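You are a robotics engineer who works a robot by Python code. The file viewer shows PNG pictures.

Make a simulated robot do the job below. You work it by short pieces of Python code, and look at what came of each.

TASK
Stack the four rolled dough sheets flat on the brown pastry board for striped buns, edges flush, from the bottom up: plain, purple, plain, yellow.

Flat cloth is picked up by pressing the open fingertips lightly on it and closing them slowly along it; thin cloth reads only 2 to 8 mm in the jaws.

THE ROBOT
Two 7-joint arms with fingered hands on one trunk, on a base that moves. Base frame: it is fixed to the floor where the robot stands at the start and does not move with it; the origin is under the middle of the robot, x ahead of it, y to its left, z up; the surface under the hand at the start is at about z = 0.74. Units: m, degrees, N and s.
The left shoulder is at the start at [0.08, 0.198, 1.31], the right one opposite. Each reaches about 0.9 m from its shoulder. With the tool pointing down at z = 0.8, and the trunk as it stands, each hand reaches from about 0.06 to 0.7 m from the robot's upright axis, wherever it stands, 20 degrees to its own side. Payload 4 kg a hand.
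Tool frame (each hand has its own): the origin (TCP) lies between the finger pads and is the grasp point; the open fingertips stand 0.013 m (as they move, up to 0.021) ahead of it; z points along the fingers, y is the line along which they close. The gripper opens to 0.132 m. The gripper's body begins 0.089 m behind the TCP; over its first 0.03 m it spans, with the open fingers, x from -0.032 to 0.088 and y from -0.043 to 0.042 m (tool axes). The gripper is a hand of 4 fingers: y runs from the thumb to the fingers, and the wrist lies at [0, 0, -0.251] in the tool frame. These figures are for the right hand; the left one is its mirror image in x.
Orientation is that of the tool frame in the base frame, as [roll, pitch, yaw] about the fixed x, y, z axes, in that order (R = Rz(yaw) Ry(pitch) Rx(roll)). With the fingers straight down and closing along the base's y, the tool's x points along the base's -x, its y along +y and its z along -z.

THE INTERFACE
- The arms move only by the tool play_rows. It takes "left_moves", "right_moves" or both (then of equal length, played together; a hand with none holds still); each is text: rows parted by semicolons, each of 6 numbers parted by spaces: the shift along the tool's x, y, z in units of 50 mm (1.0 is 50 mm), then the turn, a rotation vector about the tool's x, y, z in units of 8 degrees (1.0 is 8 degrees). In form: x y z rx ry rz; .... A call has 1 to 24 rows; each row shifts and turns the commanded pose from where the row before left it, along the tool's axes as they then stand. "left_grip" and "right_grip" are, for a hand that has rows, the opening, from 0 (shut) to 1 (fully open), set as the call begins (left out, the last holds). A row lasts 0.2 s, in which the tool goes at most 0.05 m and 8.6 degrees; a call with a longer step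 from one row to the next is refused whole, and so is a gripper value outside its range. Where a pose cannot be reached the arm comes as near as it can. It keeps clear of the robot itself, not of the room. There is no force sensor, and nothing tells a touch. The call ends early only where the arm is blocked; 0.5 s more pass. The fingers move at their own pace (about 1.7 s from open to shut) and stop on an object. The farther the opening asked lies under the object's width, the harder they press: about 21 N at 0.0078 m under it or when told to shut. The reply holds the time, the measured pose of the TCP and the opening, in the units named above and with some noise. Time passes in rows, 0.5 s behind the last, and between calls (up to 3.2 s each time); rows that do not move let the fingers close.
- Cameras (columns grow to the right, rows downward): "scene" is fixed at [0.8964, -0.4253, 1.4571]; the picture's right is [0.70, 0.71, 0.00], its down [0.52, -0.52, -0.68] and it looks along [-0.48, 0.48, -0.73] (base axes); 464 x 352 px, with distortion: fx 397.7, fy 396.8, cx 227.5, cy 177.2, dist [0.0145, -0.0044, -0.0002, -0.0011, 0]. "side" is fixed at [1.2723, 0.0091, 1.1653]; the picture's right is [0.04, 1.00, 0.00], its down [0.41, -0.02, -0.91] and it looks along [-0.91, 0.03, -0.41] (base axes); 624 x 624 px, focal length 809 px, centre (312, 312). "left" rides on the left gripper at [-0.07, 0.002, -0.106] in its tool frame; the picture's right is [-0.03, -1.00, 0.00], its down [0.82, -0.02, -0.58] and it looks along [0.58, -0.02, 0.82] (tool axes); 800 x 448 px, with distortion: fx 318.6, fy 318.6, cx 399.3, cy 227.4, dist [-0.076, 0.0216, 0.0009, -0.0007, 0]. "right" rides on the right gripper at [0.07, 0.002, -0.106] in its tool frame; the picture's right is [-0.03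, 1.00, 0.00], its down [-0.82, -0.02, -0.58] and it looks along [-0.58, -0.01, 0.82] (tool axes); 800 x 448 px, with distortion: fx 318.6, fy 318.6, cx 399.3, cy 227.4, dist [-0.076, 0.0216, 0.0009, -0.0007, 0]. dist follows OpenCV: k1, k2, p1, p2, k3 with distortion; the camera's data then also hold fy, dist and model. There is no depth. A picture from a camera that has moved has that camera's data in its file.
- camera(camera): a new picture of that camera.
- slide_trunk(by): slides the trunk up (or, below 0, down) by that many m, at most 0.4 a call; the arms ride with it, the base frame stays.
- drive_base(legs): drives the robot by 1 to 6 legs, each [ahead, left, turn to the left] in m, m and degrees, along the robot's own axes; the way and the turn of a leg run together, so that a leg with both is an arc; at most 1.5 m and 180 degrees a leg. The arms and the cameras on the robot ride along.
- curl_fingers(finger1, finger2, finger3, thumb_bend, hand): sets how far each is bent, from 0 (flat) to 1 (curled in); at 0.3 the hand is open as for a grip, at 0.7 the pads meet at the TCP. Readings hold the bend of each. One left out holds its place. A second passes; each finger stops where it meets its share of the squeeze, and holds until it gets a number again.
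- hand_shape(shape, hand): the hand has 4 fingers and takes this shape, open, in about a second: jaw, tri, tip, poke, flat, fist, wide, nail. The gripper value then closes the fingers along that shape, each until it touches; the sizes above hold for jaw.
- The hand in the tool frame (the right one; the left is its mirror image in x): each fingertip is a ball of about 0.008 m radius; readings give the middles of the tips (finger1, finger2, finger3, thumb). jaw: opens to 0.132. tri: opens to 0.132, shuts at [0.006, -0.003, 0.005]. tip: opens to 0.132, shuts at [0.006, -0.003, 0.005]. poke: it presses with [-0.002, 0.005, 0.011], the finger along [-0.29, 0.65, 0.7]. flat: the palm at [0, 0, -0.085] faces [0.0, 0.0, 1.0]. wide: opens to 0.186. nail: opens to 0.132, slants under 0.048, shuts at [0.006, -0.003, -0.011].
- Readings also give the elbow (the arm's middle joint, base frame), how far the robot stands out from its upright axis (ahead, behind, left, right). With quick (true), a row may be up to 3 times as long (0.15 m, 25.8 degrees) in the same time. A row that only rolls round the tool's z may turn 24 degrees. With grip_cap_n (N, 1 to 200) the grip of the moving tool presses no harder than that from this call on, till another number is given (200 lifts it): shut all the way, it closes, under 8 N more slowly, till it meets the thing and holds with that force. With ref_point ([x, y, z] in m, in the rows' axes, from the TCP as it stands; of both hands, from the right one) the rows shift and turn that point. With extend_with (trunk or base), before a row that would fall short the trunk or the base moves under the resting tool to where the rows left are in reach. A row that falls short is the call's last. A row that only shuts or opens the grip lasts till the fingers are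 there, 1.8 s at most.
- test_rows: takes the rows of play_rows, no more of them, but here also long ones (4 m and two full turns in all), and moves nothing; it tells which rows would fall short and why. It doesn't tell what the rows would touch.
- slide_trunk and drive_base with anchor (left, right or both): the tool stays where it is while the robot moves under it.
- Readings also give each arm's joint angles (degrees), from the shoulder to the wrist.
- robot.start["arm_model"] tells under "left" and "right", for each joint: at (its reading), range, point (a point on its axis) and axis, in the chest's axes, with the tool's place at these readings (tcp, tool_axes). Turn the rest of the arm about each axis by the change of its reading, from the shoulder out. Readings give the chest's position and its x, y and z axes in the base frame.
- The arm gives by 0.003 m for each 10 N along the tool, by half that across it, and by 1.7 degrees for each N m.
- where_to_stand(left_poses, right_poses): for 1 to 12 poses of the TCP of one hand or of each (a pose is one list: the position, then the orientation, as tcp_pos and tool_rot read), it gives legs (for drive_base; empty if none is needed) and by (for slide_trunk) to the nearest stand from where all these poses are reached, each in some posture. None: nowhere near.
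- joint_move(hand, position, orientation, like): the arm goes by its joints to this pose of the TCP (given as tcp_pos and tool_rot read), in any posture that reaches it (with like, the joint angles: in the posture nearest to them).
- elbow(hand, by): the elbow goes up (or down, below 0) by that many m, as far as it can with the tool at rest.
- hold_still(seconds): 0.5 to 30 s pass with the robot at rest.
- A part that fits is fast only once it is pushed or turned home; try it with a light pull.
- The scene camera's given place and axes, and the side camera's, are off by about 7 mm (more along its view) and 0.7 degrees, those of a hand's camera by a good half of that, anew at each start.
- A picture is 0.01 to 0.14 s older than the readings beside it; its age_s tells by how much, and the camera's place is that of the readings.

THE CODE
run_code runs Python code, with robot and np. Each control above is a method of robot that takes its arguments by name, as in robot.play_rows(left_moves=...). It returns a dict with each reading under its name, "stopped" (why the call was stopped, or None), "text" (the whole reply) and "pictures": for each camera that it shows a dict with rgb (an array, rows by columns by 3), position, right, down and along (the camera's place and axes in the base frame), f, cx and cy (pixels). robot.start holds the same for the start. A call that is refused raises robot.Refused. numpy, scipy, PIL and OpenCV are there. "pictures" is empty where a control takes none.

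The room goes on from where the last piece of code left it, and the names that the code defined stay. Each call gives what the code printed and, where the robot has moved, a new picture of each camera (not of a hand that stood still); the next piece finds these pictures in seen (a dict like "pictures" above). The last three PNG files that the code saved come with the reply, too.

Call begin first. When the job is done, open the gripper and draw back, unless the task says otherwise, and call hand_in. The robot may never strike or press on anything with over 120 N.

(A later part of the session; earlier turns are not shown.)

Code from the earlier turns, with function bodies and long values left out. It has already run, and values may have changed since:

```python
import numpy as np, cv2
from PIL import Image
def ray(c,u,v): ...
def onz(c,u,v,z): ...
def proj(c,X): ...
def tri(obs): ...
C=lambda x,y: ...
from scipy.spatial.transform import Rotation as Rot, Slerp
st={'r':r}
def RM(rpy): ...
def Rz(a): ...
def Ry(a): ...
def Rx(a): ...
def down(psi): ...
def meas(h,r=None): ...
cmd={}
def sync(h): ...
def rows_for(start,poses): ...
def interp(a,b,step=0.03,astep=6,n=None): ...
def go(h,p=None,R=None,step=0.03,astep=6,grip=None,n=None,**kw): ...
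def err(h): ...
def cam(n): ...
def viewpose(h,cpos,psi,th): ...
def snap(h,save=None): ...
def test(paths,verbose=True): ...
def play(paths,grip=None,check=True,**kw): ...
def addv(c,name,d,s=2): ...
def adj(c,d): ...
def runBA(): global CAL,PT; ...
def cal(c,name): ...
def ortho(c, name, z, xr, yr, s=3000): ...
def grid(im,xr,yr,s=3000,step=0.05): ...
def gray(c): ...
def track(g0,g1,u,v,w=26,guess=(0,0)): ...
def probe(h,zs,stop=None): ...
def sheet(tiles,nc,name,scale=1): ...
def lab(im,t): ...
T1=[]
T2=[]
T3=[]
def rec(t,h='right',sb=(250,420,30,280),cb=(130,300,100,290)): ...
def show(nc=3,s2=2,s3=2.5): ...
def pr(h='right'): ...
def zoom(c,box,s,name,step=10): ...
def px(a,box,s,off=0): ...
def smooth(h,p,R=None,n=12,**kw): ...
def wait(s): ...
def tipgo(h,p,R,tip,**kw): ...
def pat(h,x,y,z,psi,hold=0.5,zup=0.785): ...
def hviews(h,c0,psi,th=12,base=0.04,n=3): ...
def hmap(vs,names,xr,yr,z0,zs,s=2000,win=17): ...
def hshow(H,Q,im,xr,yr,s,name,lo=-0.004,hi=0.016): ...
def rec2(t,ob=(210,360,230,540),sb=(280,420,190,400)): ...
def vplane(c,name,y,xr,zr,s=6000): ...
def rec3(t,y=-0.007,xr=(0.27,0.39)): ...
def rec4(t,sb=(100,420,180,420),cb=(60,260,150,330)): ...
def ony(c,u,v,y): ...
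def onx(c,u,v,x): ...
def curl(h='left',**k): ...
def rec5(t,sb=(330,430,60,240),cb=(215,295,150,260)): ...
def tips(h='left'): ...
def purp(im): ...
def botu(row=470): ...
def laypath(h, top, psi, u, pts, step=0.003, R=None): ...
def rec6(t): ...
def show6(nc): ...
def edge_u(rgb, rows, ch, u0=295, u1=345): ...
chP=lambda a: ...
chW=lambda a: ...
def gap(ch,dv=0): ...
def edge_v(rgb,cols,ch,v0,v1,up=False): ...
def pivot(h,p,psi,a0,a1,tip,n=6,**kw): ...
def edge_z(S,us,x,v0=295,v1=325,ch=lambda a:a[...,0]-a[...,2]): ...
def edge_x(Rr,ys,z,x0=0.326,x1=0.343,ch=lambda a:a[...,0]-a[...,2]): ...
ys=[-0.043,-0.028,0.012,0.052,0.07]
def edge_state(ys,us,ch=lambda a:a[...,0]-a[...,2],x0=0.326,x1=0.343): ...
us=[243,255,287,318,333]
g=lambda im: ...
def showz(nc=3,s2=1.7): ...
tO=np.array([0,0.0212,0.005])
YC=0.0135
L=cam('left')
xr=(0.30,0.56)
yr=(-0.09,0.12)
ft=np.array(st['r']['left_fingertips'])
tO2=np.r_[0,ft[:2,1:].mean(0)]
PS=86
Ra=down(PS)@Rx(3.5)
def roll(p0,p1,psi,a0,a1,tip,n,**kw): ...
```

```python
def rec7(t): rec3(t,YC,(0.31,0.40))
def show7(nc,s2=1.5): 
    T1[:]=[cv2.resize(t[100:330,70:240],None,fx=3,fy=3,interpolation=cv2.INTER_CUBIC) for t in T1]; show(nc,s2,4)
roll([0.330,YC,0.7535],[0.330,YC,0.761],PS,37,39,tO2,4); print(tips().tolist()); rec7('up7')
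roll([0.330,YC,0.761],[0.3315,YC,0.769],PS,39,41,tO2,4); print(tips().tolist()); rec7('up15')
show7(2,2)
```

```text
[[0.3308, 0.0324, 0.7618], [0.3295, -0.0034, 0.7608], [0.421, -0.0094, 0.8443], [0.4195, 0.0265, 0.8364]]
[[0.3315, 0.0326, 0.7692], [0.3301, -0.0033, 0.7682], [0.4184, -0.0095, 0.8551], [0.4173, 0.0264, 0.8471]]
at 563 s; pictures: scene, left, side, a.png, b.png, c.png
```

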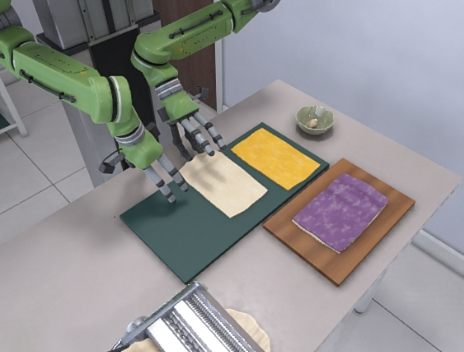

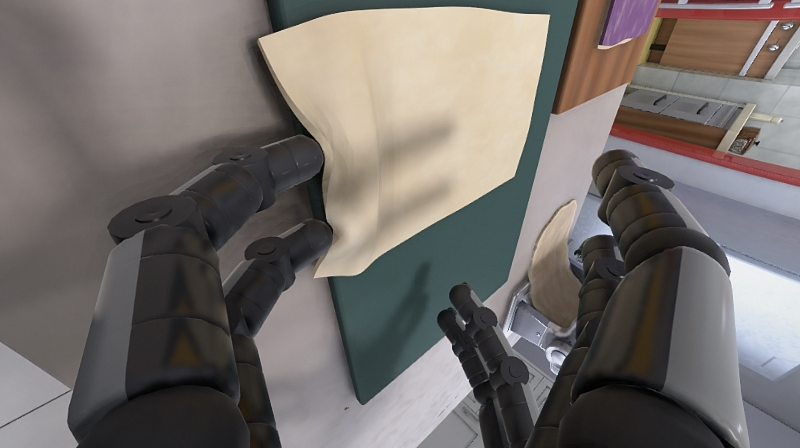

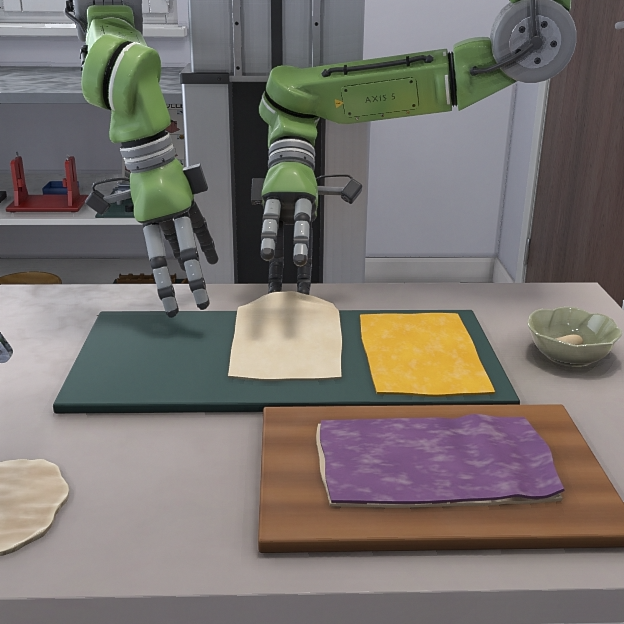

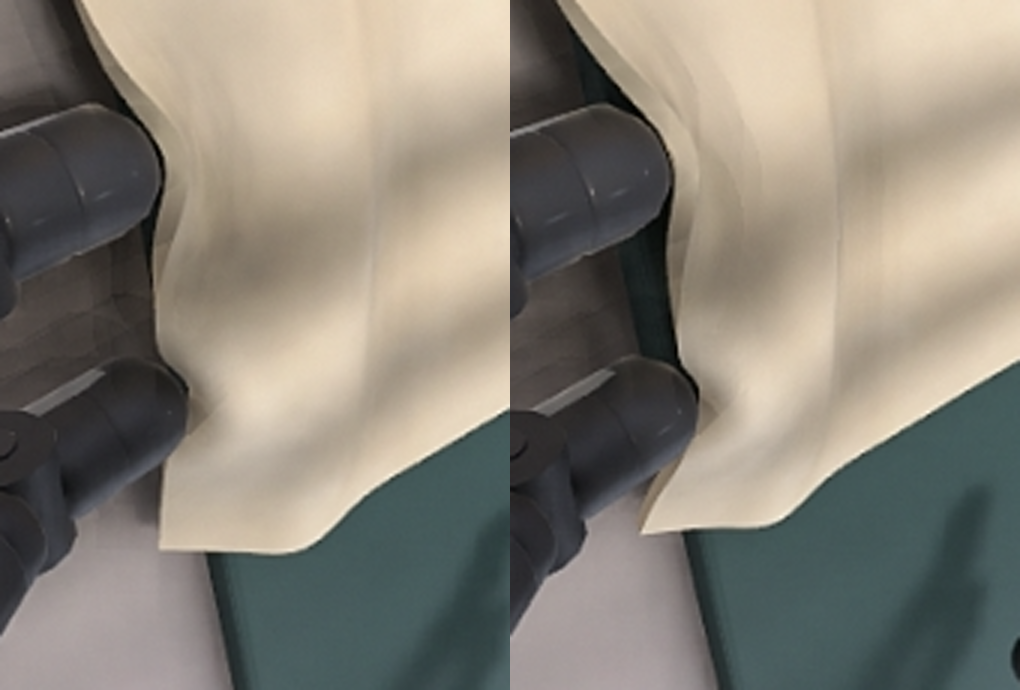

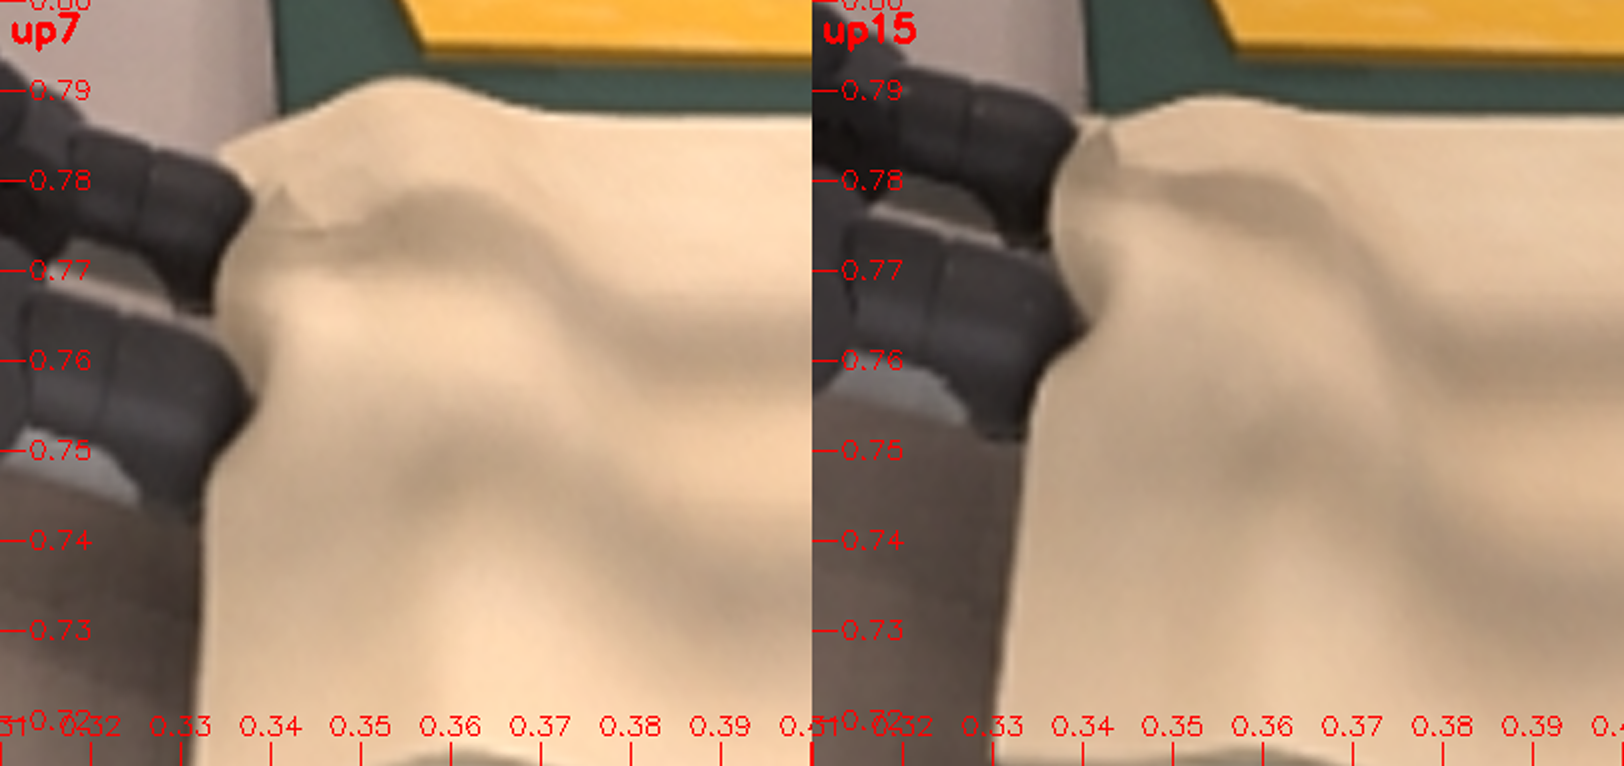

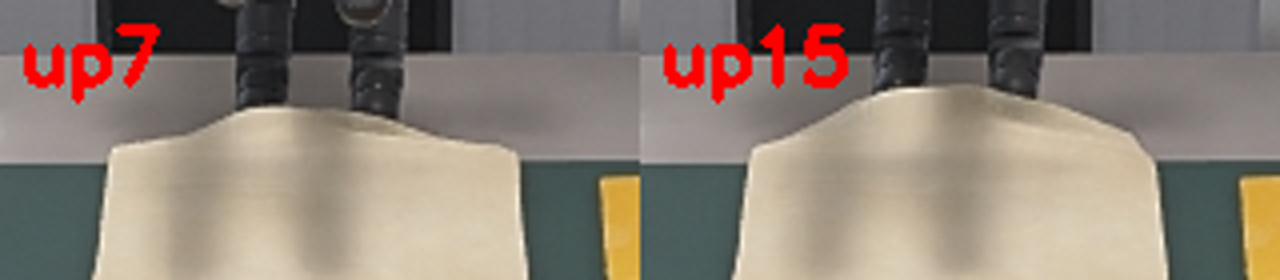

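```python
roll([0.3315,YC,0.769],[0.3335,YC,0.776],PS,41,46,tO2,4); print(tips().tolist()); rec7('up22')
roll([0.3335,YC,0.776],[0.338,YC,0.782],PS,46,50,tO2,4); print(tips().tolist()); rec7('up28')
show7(2,2)
```

```text
[[0.3335, 0.0298, 0.7756], [0.3322, -0.0061, 0.7747], [0.4128, -0.0119, 0.8687], [0.4125, 0.024, 0.8604]]
[[0.3398, 0.0308, 0.7808], [0.3385, -0.0051, 0.78], [0.4148, -0.0104, 0.8776], [0.4148, 0.0254, 0.8691]]
at 566 s; pictures: scene, left, side, a.png, b.png, c.png
```

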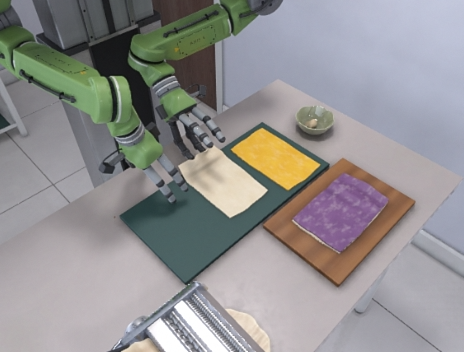

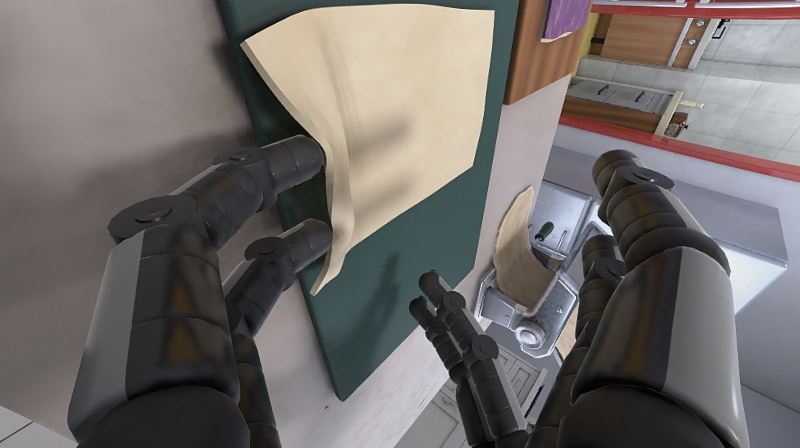

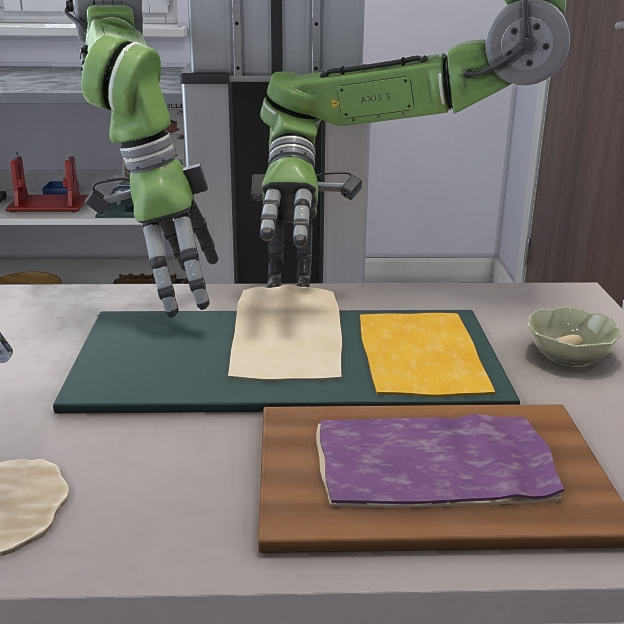

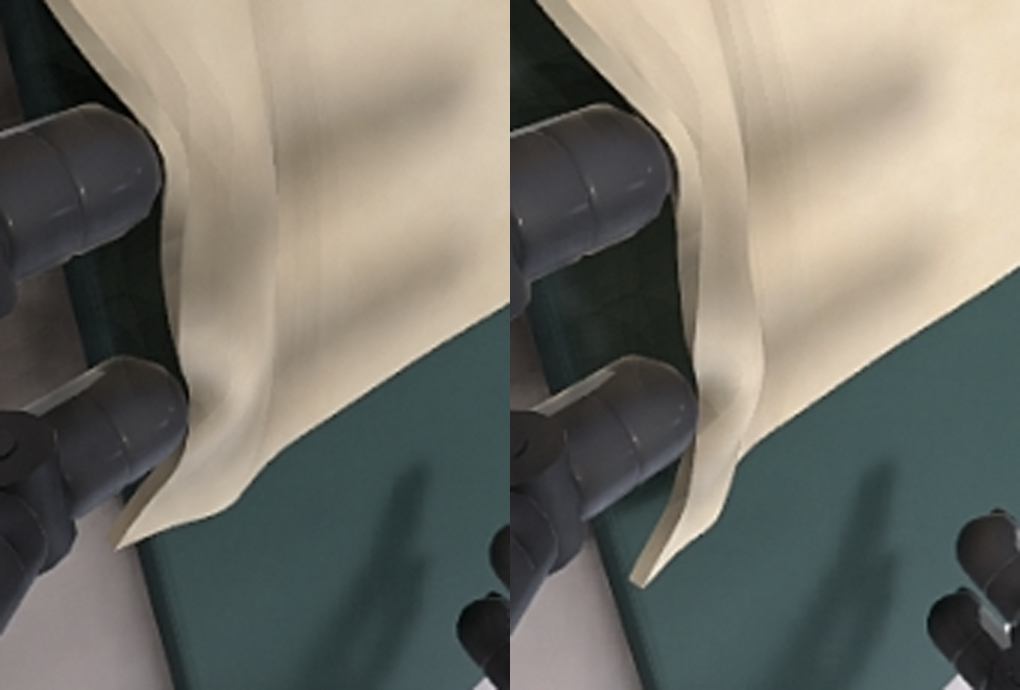

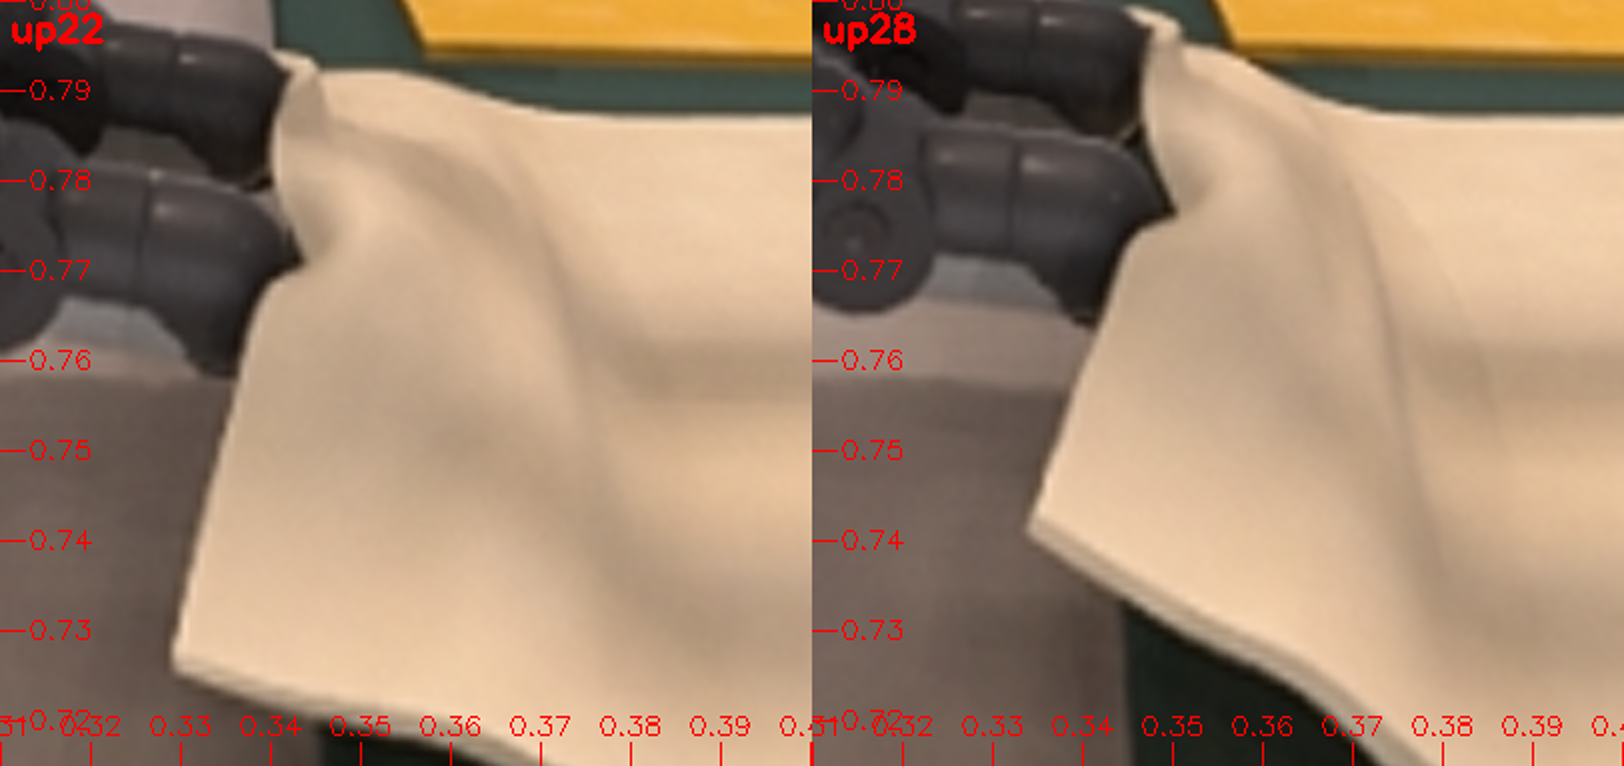

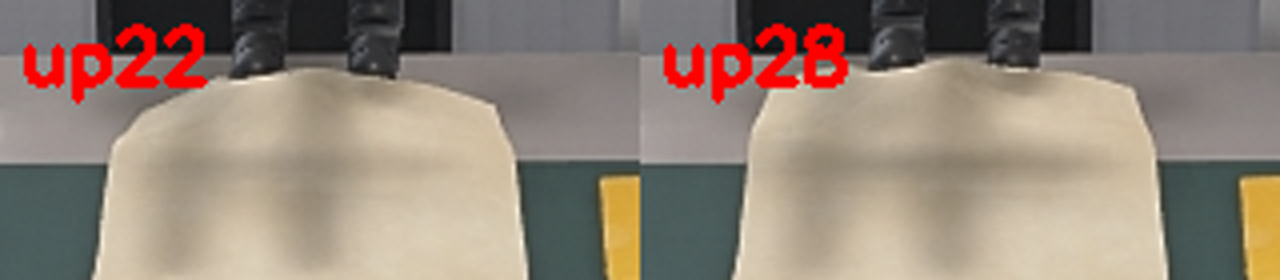

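```python
t2=np.array([0.0183,0.0351,0.0053]); p0,R0=cmd['left']; P2=p0+R0@t2
def spin(h,P,tip,R0,axisR,a0,a1,n,dP=(0,0,0),**kw):
    ps=[]
    for t in np.linspace(0,1,n+1)[1:]:
        R_=R0@axisR(a0+(a1-a0)*t); ps.append((np.array(P)+np.array(dP)*t-R_@tip,R_))
    return ps
print(test({'left':spin('left',P2,t2,R0,Ry,0,24,8)})[0])
curl(finger1=0.47); print(st['r']['left_bend'],tips().tolist()); rec3('f1 off',YC,(0.31,0.40))
play({'left':spin('left',P2,t2,R0,Ry,0,12,5)}); print(tips().tolist()); rec7('12')
show7(2,2)
```

```text
['left hand would fall short: row 1, 3, 6 (row 1: joint 1 at its end (1 is at the shoulder); short by 0.001 m and 3.0 degrees; the last pose is in reach with the trunk moved by 0.05 m; with extend_with the robot looks for a place from which the rows are in reach)']
False
[0.47, 0.53, 0.17, 0.33] [[0.3344, 0.0313, 0.7725], [0.3384, -0.005, 0.7799], [0.4148, -0.0105, 0.8775], [0.4148, 0.0253, 0.869]]
STOPPED None [(array([ 4.5, -2.7, -1.7]), array([3.6 , 1.35, 4.33]))]
t: 568.1
left_tcp_pos: [0.3645, 0.01, 0.8084]
left_tool_rot: [-131.4, -4.4, -98.7]
left_grip_width: 0.1111
left_shape: fingers
left_bend: [0.47, 0.53, 0.17, 0.33]
left_fingertips: [[-0.0183, 0.0459, 0.0063], [0.0177, 0.0361, 0.0062], [0.0179, -0.0877, -0.0014], [-0.0178, -0.0798, 0.0025]]
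left_joint angles: [-106.5, -42.9, 22.8, 97.5, 99.4, 102.0, 76.1]
left_elbow: [0.2626, 0.3304, 1.0773]
right_tcp_pos: [0.3362, -0.1058, 0.7929]
right_tool_rot: [-179.9, 15.1, -90.0]
right_grip_width: 0.1307
right_shape: jaw
right_bend: [0.3, 0.3, 0.3, 0.31]
right_fingertips: [[0.0179, 0.0736, 0.0053], [-0.0178, 0.0736, 0.0064], [-0.0181, -0.0745, 0.0056], [0.0185, -0.0736, 0.0056]]
right_joint angles: [-13.1, -43.8, 7.8, 122.0, 164.3, 99.5, -19.1]
right_elbow: [0.0419, -0.2399, 1.0924]
left joints allow a turn about the tool's z of: [260.0, -90.0]
trunk travel left (down, up): [-0.78, 0.06]
robot x, y, heading: [0.143, -0.0009, 0.0]
stands out: [0.29, 0.275, 0.398, 0.295]
chest position: [0.1422, 0.0003, 1.3694]
chest axes: [[1.0, -0.0013, 0.0], [0.0013, 1.0, -0.0001], [0.0, 0.0001, 1.0]]
Traceback (most recent call last):
  File "code101", line 9, in <module>
    play({'left':spin('left',P2,t2,R0,Ry,0,12,5)}); print(tips().tolist()); rec7('12')
    ~~~~^^^^^^^^^^^^^^^^^^^^^^^^^^^^^^^^^^^^^^^^^^
  File "code7", line 25, in play
    raise RuntimeError('stopped')
RuntimeError: stopped
at 568 s; pictures: scene, left, side
```

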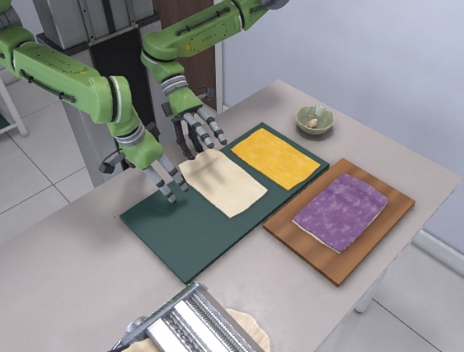

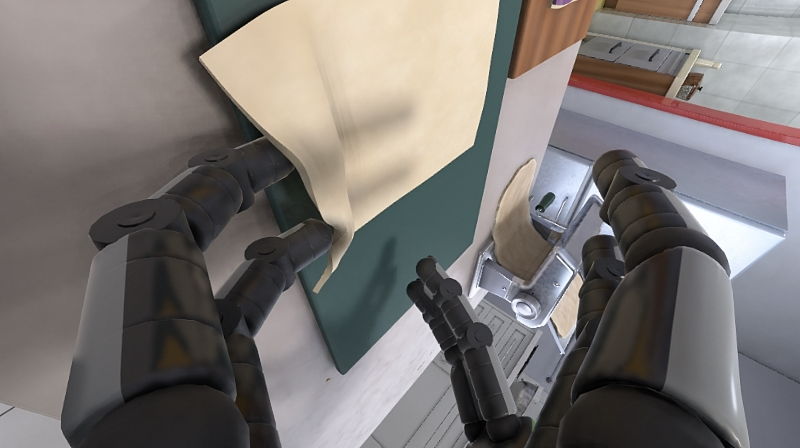

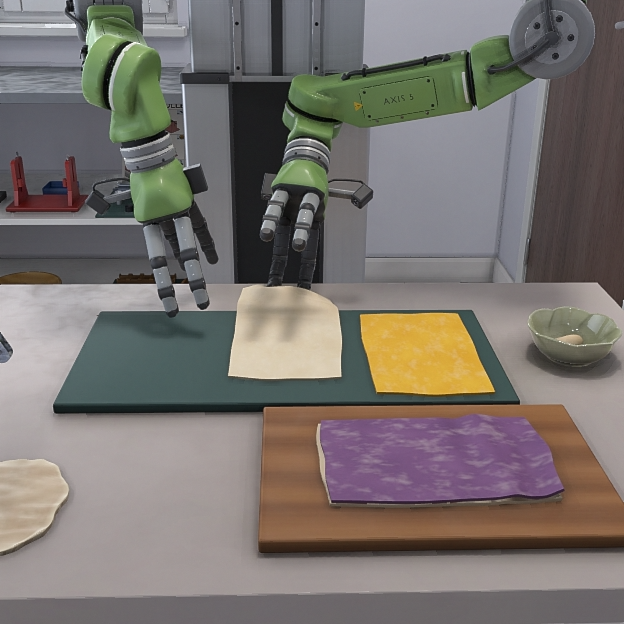

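```python
print(tips().tolist()); L=cam('left'); Rr=cam('right'); S=cam('side')
g=lambda im:(255*(im/255.)**0.7).astype(np.uint8)
Image.fromarray(g(zoom(L,(180,30,380,310),4,None))).save('a.png')
Image.fromarray(np.ascontiguousarray(g(zoom(Rr,(300,215,460,345),7,None))[::-1,::-1])).save('b.png')
zoom(S,(220,260,360,330),8,'c.png')
print(proj(cal(L,'left'),tips()[:2]).round(1),proj(cal(Rr,'right'),tips()[:2]).round(1),proj(cal(S,'side'),tips()[:2]).round(1))
```

```text
[[0.3415, 0.029, 0.7685], [0.3425, -0.0069, 0.7787], [0.4189, -0.0112, 0.8763], [0.4219, 0.0237, 0.8651]]
[[274.9 153.5]
 [312.8 230.2]] [[393.7 301.2]
 [390.3 291. ]] [[300.  299.4]
 [271.4 292.4]]
at 568 s; pictures: a.png, b.png, c.png
```

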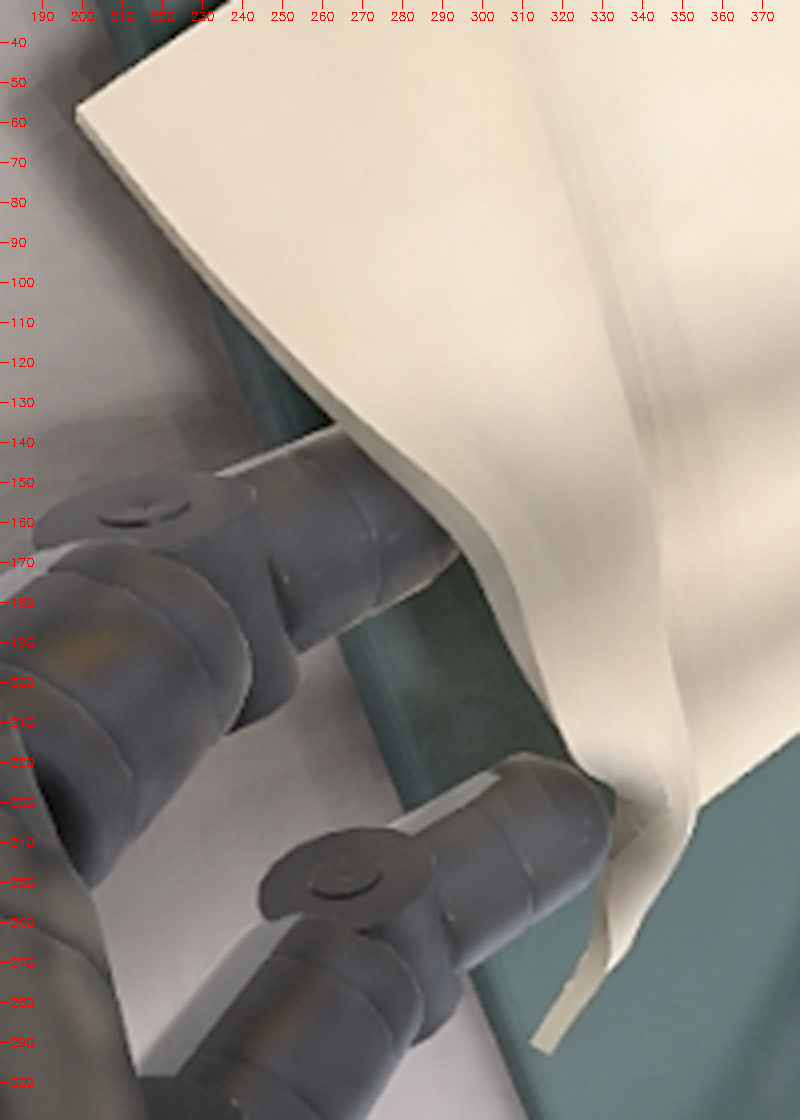

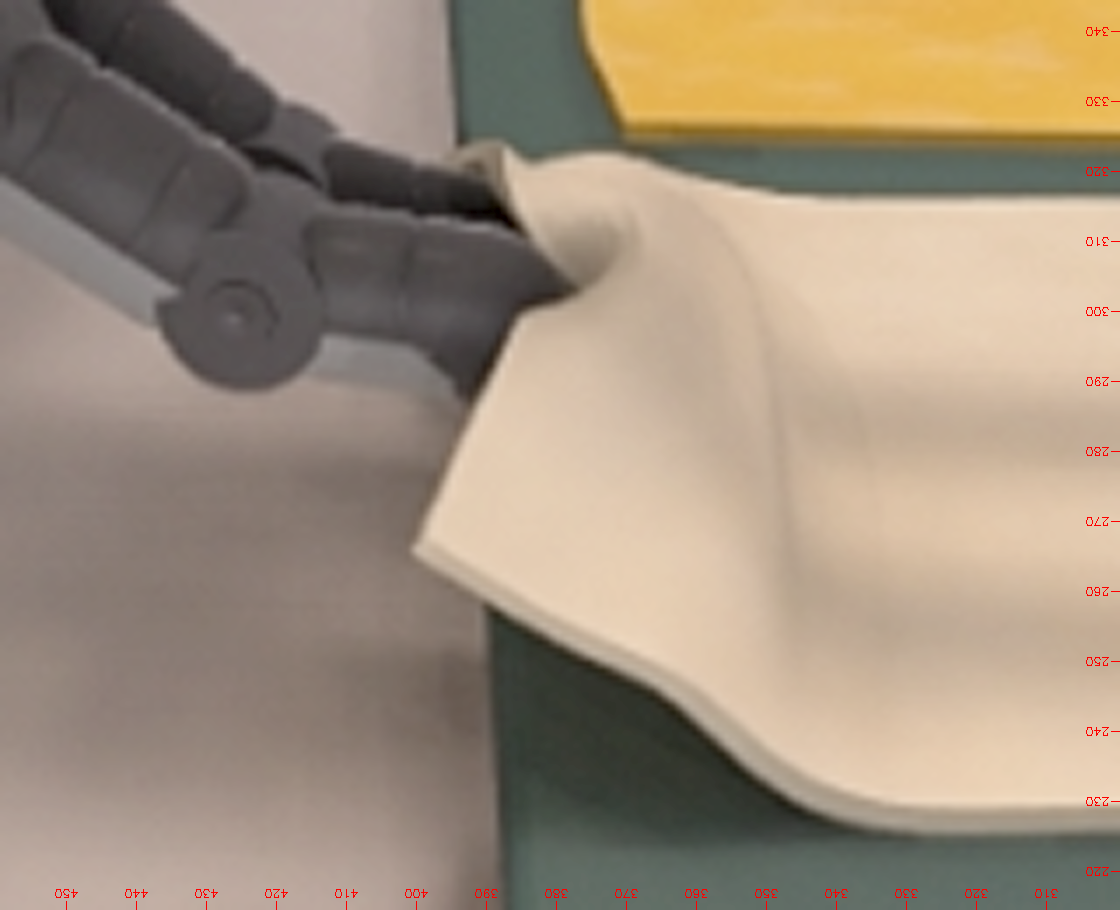

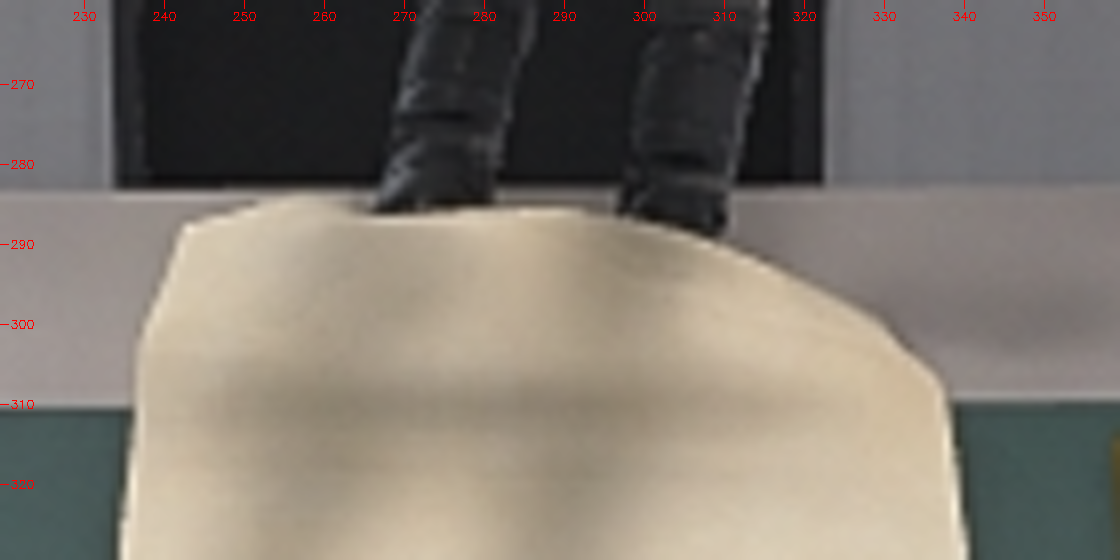

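```python
def RR(psi,a,b=0): return down(psi)@Rx(a)@Ry(b)
p0,R0=cmd['left']
from scipy.optimize import least_squares
sol=least_squares(lambda q:Rot.from_matrix(RR(*q).T@R0).as_rotvec(),[86,50,5]); print(sol.x)
t2=np.array(st['r']['left_fingertips'][1]); t1=np.array(st['r']['left_fingertips'][0]); P2=p0+R0@t2; print(P2)
def about(P,tip,R1,n,dP=(0,0,0)):
    R0=cmd['left'][1]; w=Rot.from_matrix(R0.T@R1).as_rotvec(); ps=[]
    for t in np.linspace(0,1,n+1)[1:]:
        R_=R0@Rot.from_rotvec(w*t).as_matrix(); ps.append((np.array(P)+np.array(dP)*t-R_@tip,R_))
    return ps
for q in [(84,42,14),(84,38,16),(80,40,12),(76,40,8),(86,35,18),(86,42,-15),(90,42,-12),(86,38,-18)]:
    ps=about(P2,t2,RR(*q),6); ok,t=test({'left':ps},False); print(q,ok,(ps[-1][0]+ps[-1][1]@t1).round(4))
```

```text
[86.27338554 48.40882943  6.63670768]
[ 0.34246726 -0.00690165  0.77867068]
(84, 42, 14) True [0.3447 0.028  0.7656]
(84, 38, 16) True [0.3445 0.0276 0.7647]
(80, 40, 12) True [0.346  0.0282 0.7666]
(76, 40, 8) True [0.347  0.0287 0.7685]
(86, 35, 18) True [0.3433 0.0273 0.7639]
(86, 42, -15) True [0.3315 0.0288 0.779 ]
(90, 42, -12) True [0.3302 0.0283 0.7776]
(86, 38, -18) True [0.3304 0.0283 0.7813]
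at 568 s; pictures: scene, side
```

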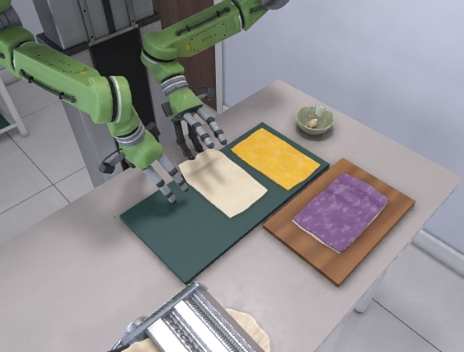

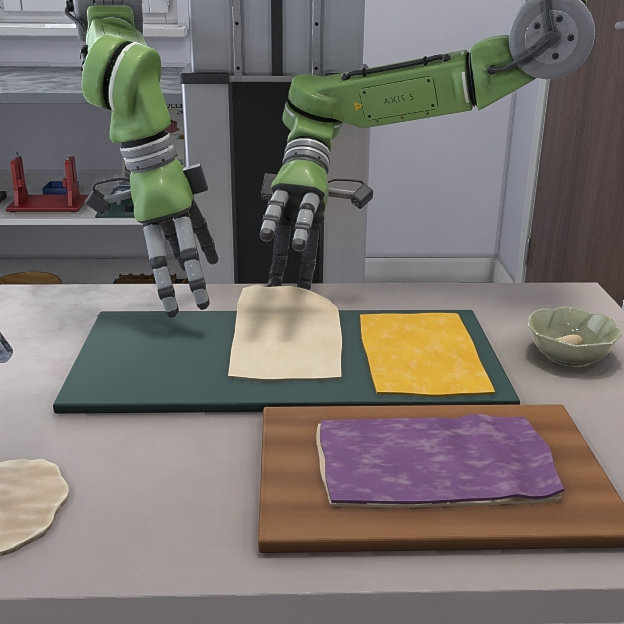

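```python
def rec8(t):
    T1.append(lab(cv2.resize(cam('left')['rgb'][20:320,170:400],None,fx=2.4,fy=2.4,interpolation=cv2.INTER_CUBIC),t)); T2.append(lab(vplane(cam('right'),'right',YC,(0.31,0.41),(0.72,0.82),4500),t)); T3.append(lab(cam('side')['rgb'][260:340,210:370],t))
play({'left':about(P2,t2,RR(78,41,13),6)}); print(tips().tolist()); rec8('swing')
curl(finger1=0.515); print(st['r']['left_bend'],tips().tolist()); rec8('f1')
curl(finger2=0.46); print(st['r']['left_bend'],tips().tolist()); rec8('f2 off')
show(3,1.4,4)
```

```text
[[0.347, 0.0285, 0.7657], [0.3413, -0.0061, 0.7785], [0.4277, -0.0233, 0.8658], [0.4368, 0.0093, 0.8516]]
[0.51, 0.53, 0.17, 0.33] [[0.3514, 0.0282, 0.7699], [0.3414, -0.0061, 0.7785], [0.4278, -0.0231, 0.8658], [0.4369, 0.0095, 0.8516]]
[0.51, 0.46, 0.17, 0.33] [[0.3514, 0.0282, 0.7698], [0.3339, -0.0043, 0.7721], [0.4278, -0.0231, 0.8657], [0.4369, 0.0095, 0.8515]]
Traceback (most recent call last):
  File "code104", line 6, in <module>
    show(3,1.4,4)
    ~~~~^^^^^^^^^
  File "code19", line 6, in show
    sheet(T1,nc,'a.png'); sheet(T2,nc,'b.png',s2); sheet(T3,nc,'c.png',s3); T1.clear();T2.clear();T3.clear()
    ~~~~~^^^^^^^^^^^^^^^
  File "code16", line 5, in sheet
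    im=np.vstack([np.hstack(tiles[i:i+nc]) for i in range(0,len(tiles),nc)])
                  ~~~~~~~~~^^^^^^^^^^^^^^^
ValueError: all the input array dimensions except for the concatenation axis must match exactly, but along dimension 0, the array at index 0 has size 340 and the array at index 1 has size 720
at 572 s; pictures: scene, left, side
```

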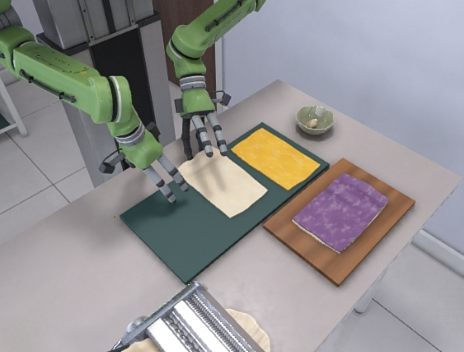

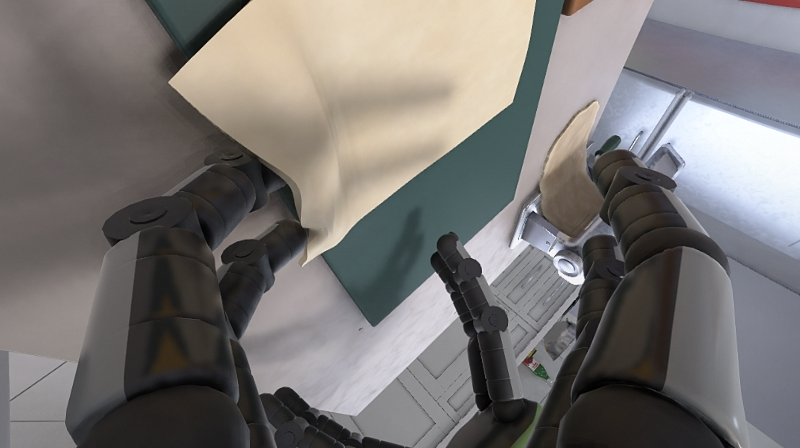

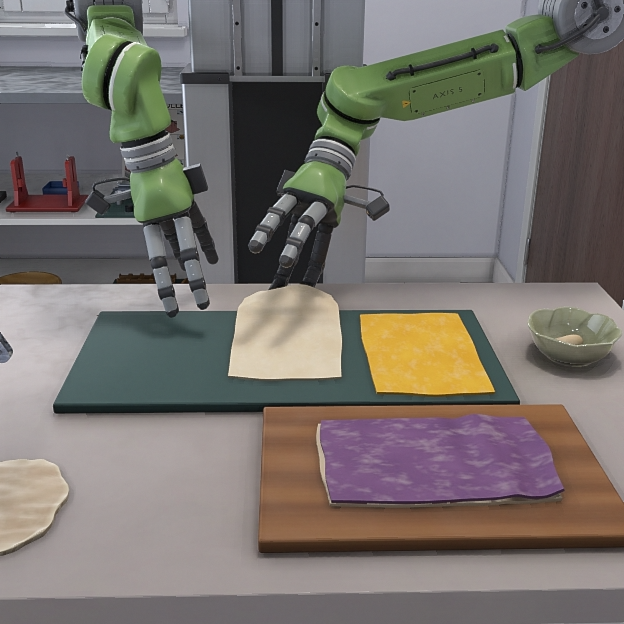

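```python
for T_ in (T1,T2,T3): del T_[0]
show(3,1.4,4)
```

```text
at 572 s; pictures: a.png, b.png, c.png
```

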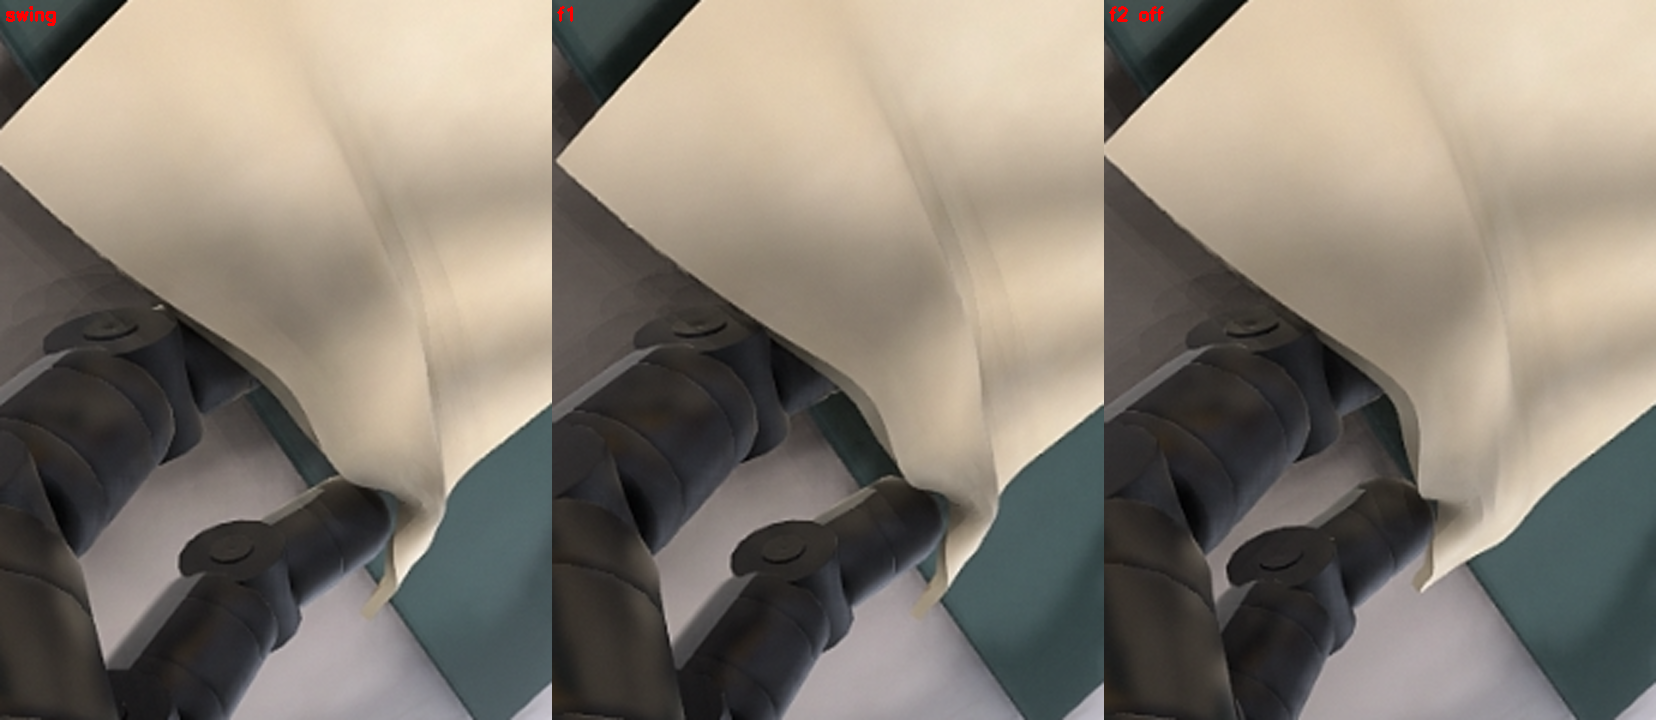

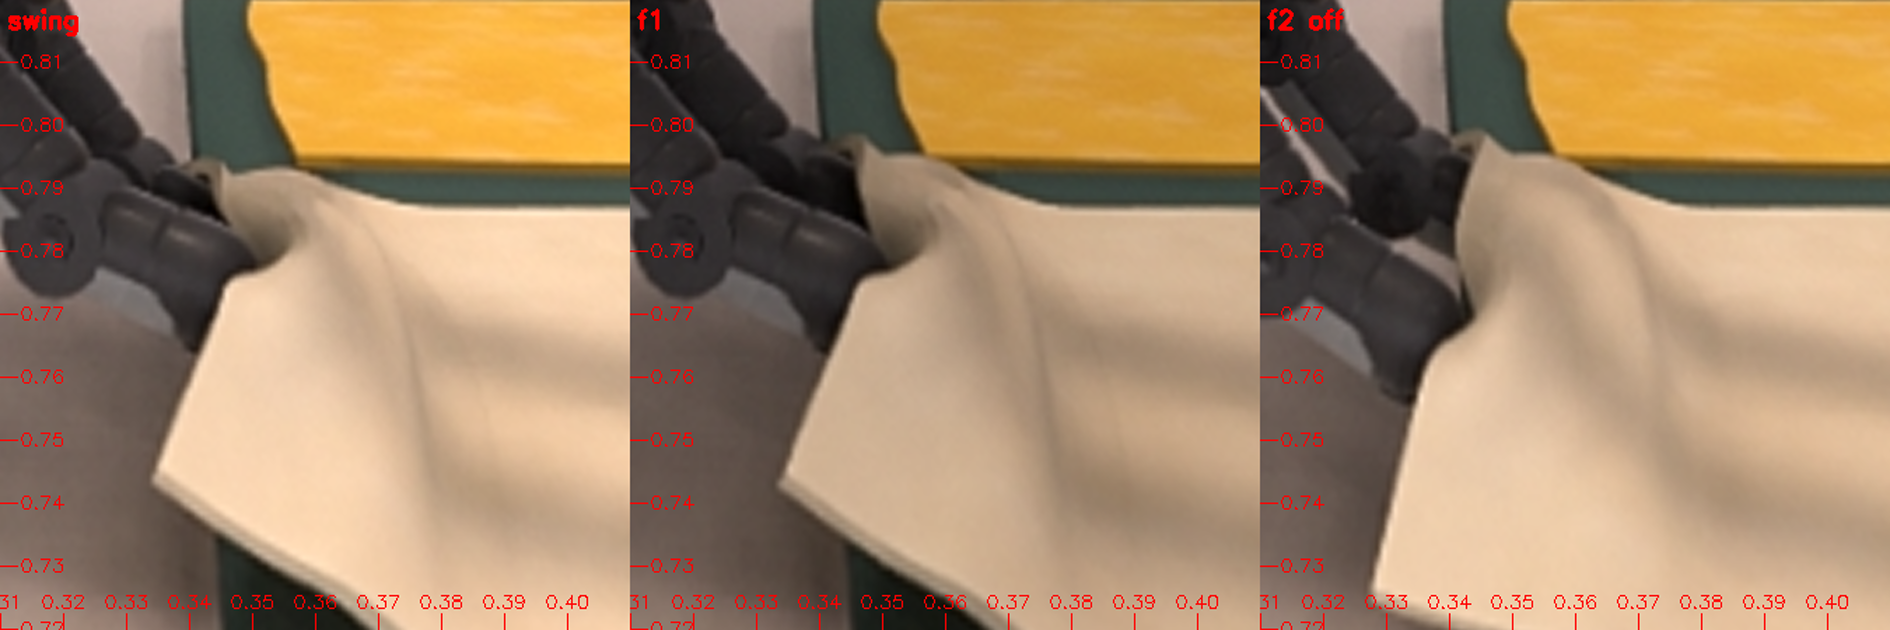

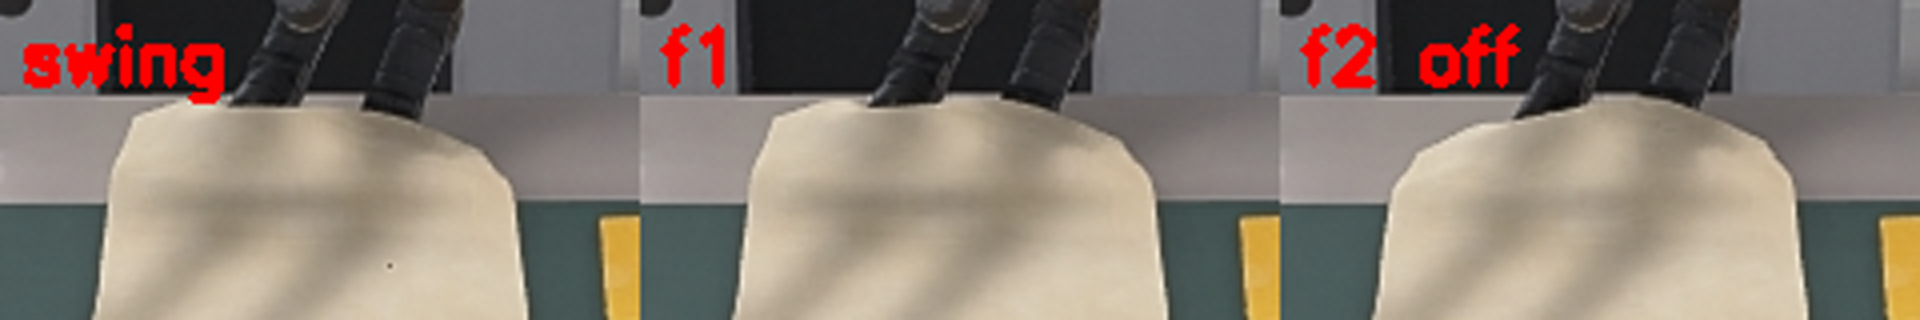

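```python
curl(finger2=0.40); print(st['r']['left_bend'],tips().tolist()); rec8('f2 off')
t1=np.array(st['r']['left_fingertips'][0]); P1=cmd['left'][0]+cmd['left'][1]@t1
play({'left':about(P1,t1,RR(80,42,9),4,dP=(0.004,0,0.008))}); print(tips().tolist()); rec8('up')
P1=cmd['left'][0]+cmd['left'][1]@t1
ps=about(P1,t1,RR(87.5,42,-3),7,dP=(0.001,0.002,0.002)); print((ps[-1][0]+ps[-1][1]@np.array(st['r']['left_fingertips'][1])).round(4))
show(2,1.8,4)
```

```text
[0.51, 0.4, 0.17, 0.32] [[0.3515, 0.0282, 0.7698], [0.3263, -0.0033, 0.7648], [0.4279, -0.0231, 0.8657], [0.437, 0.0095, 0.8515]]
[[0.3545, 0.0286, 0.7789], [0.3311, -0.0037, 0.7707], [0.4329, -0.0208, 0.8742], [0.4395, 0.0132, 0.8618]]
[ 0.3434 -0.0062  0.7663]
at 574 s; pictures: scene, left, side, a.png, b.png, c.png
```

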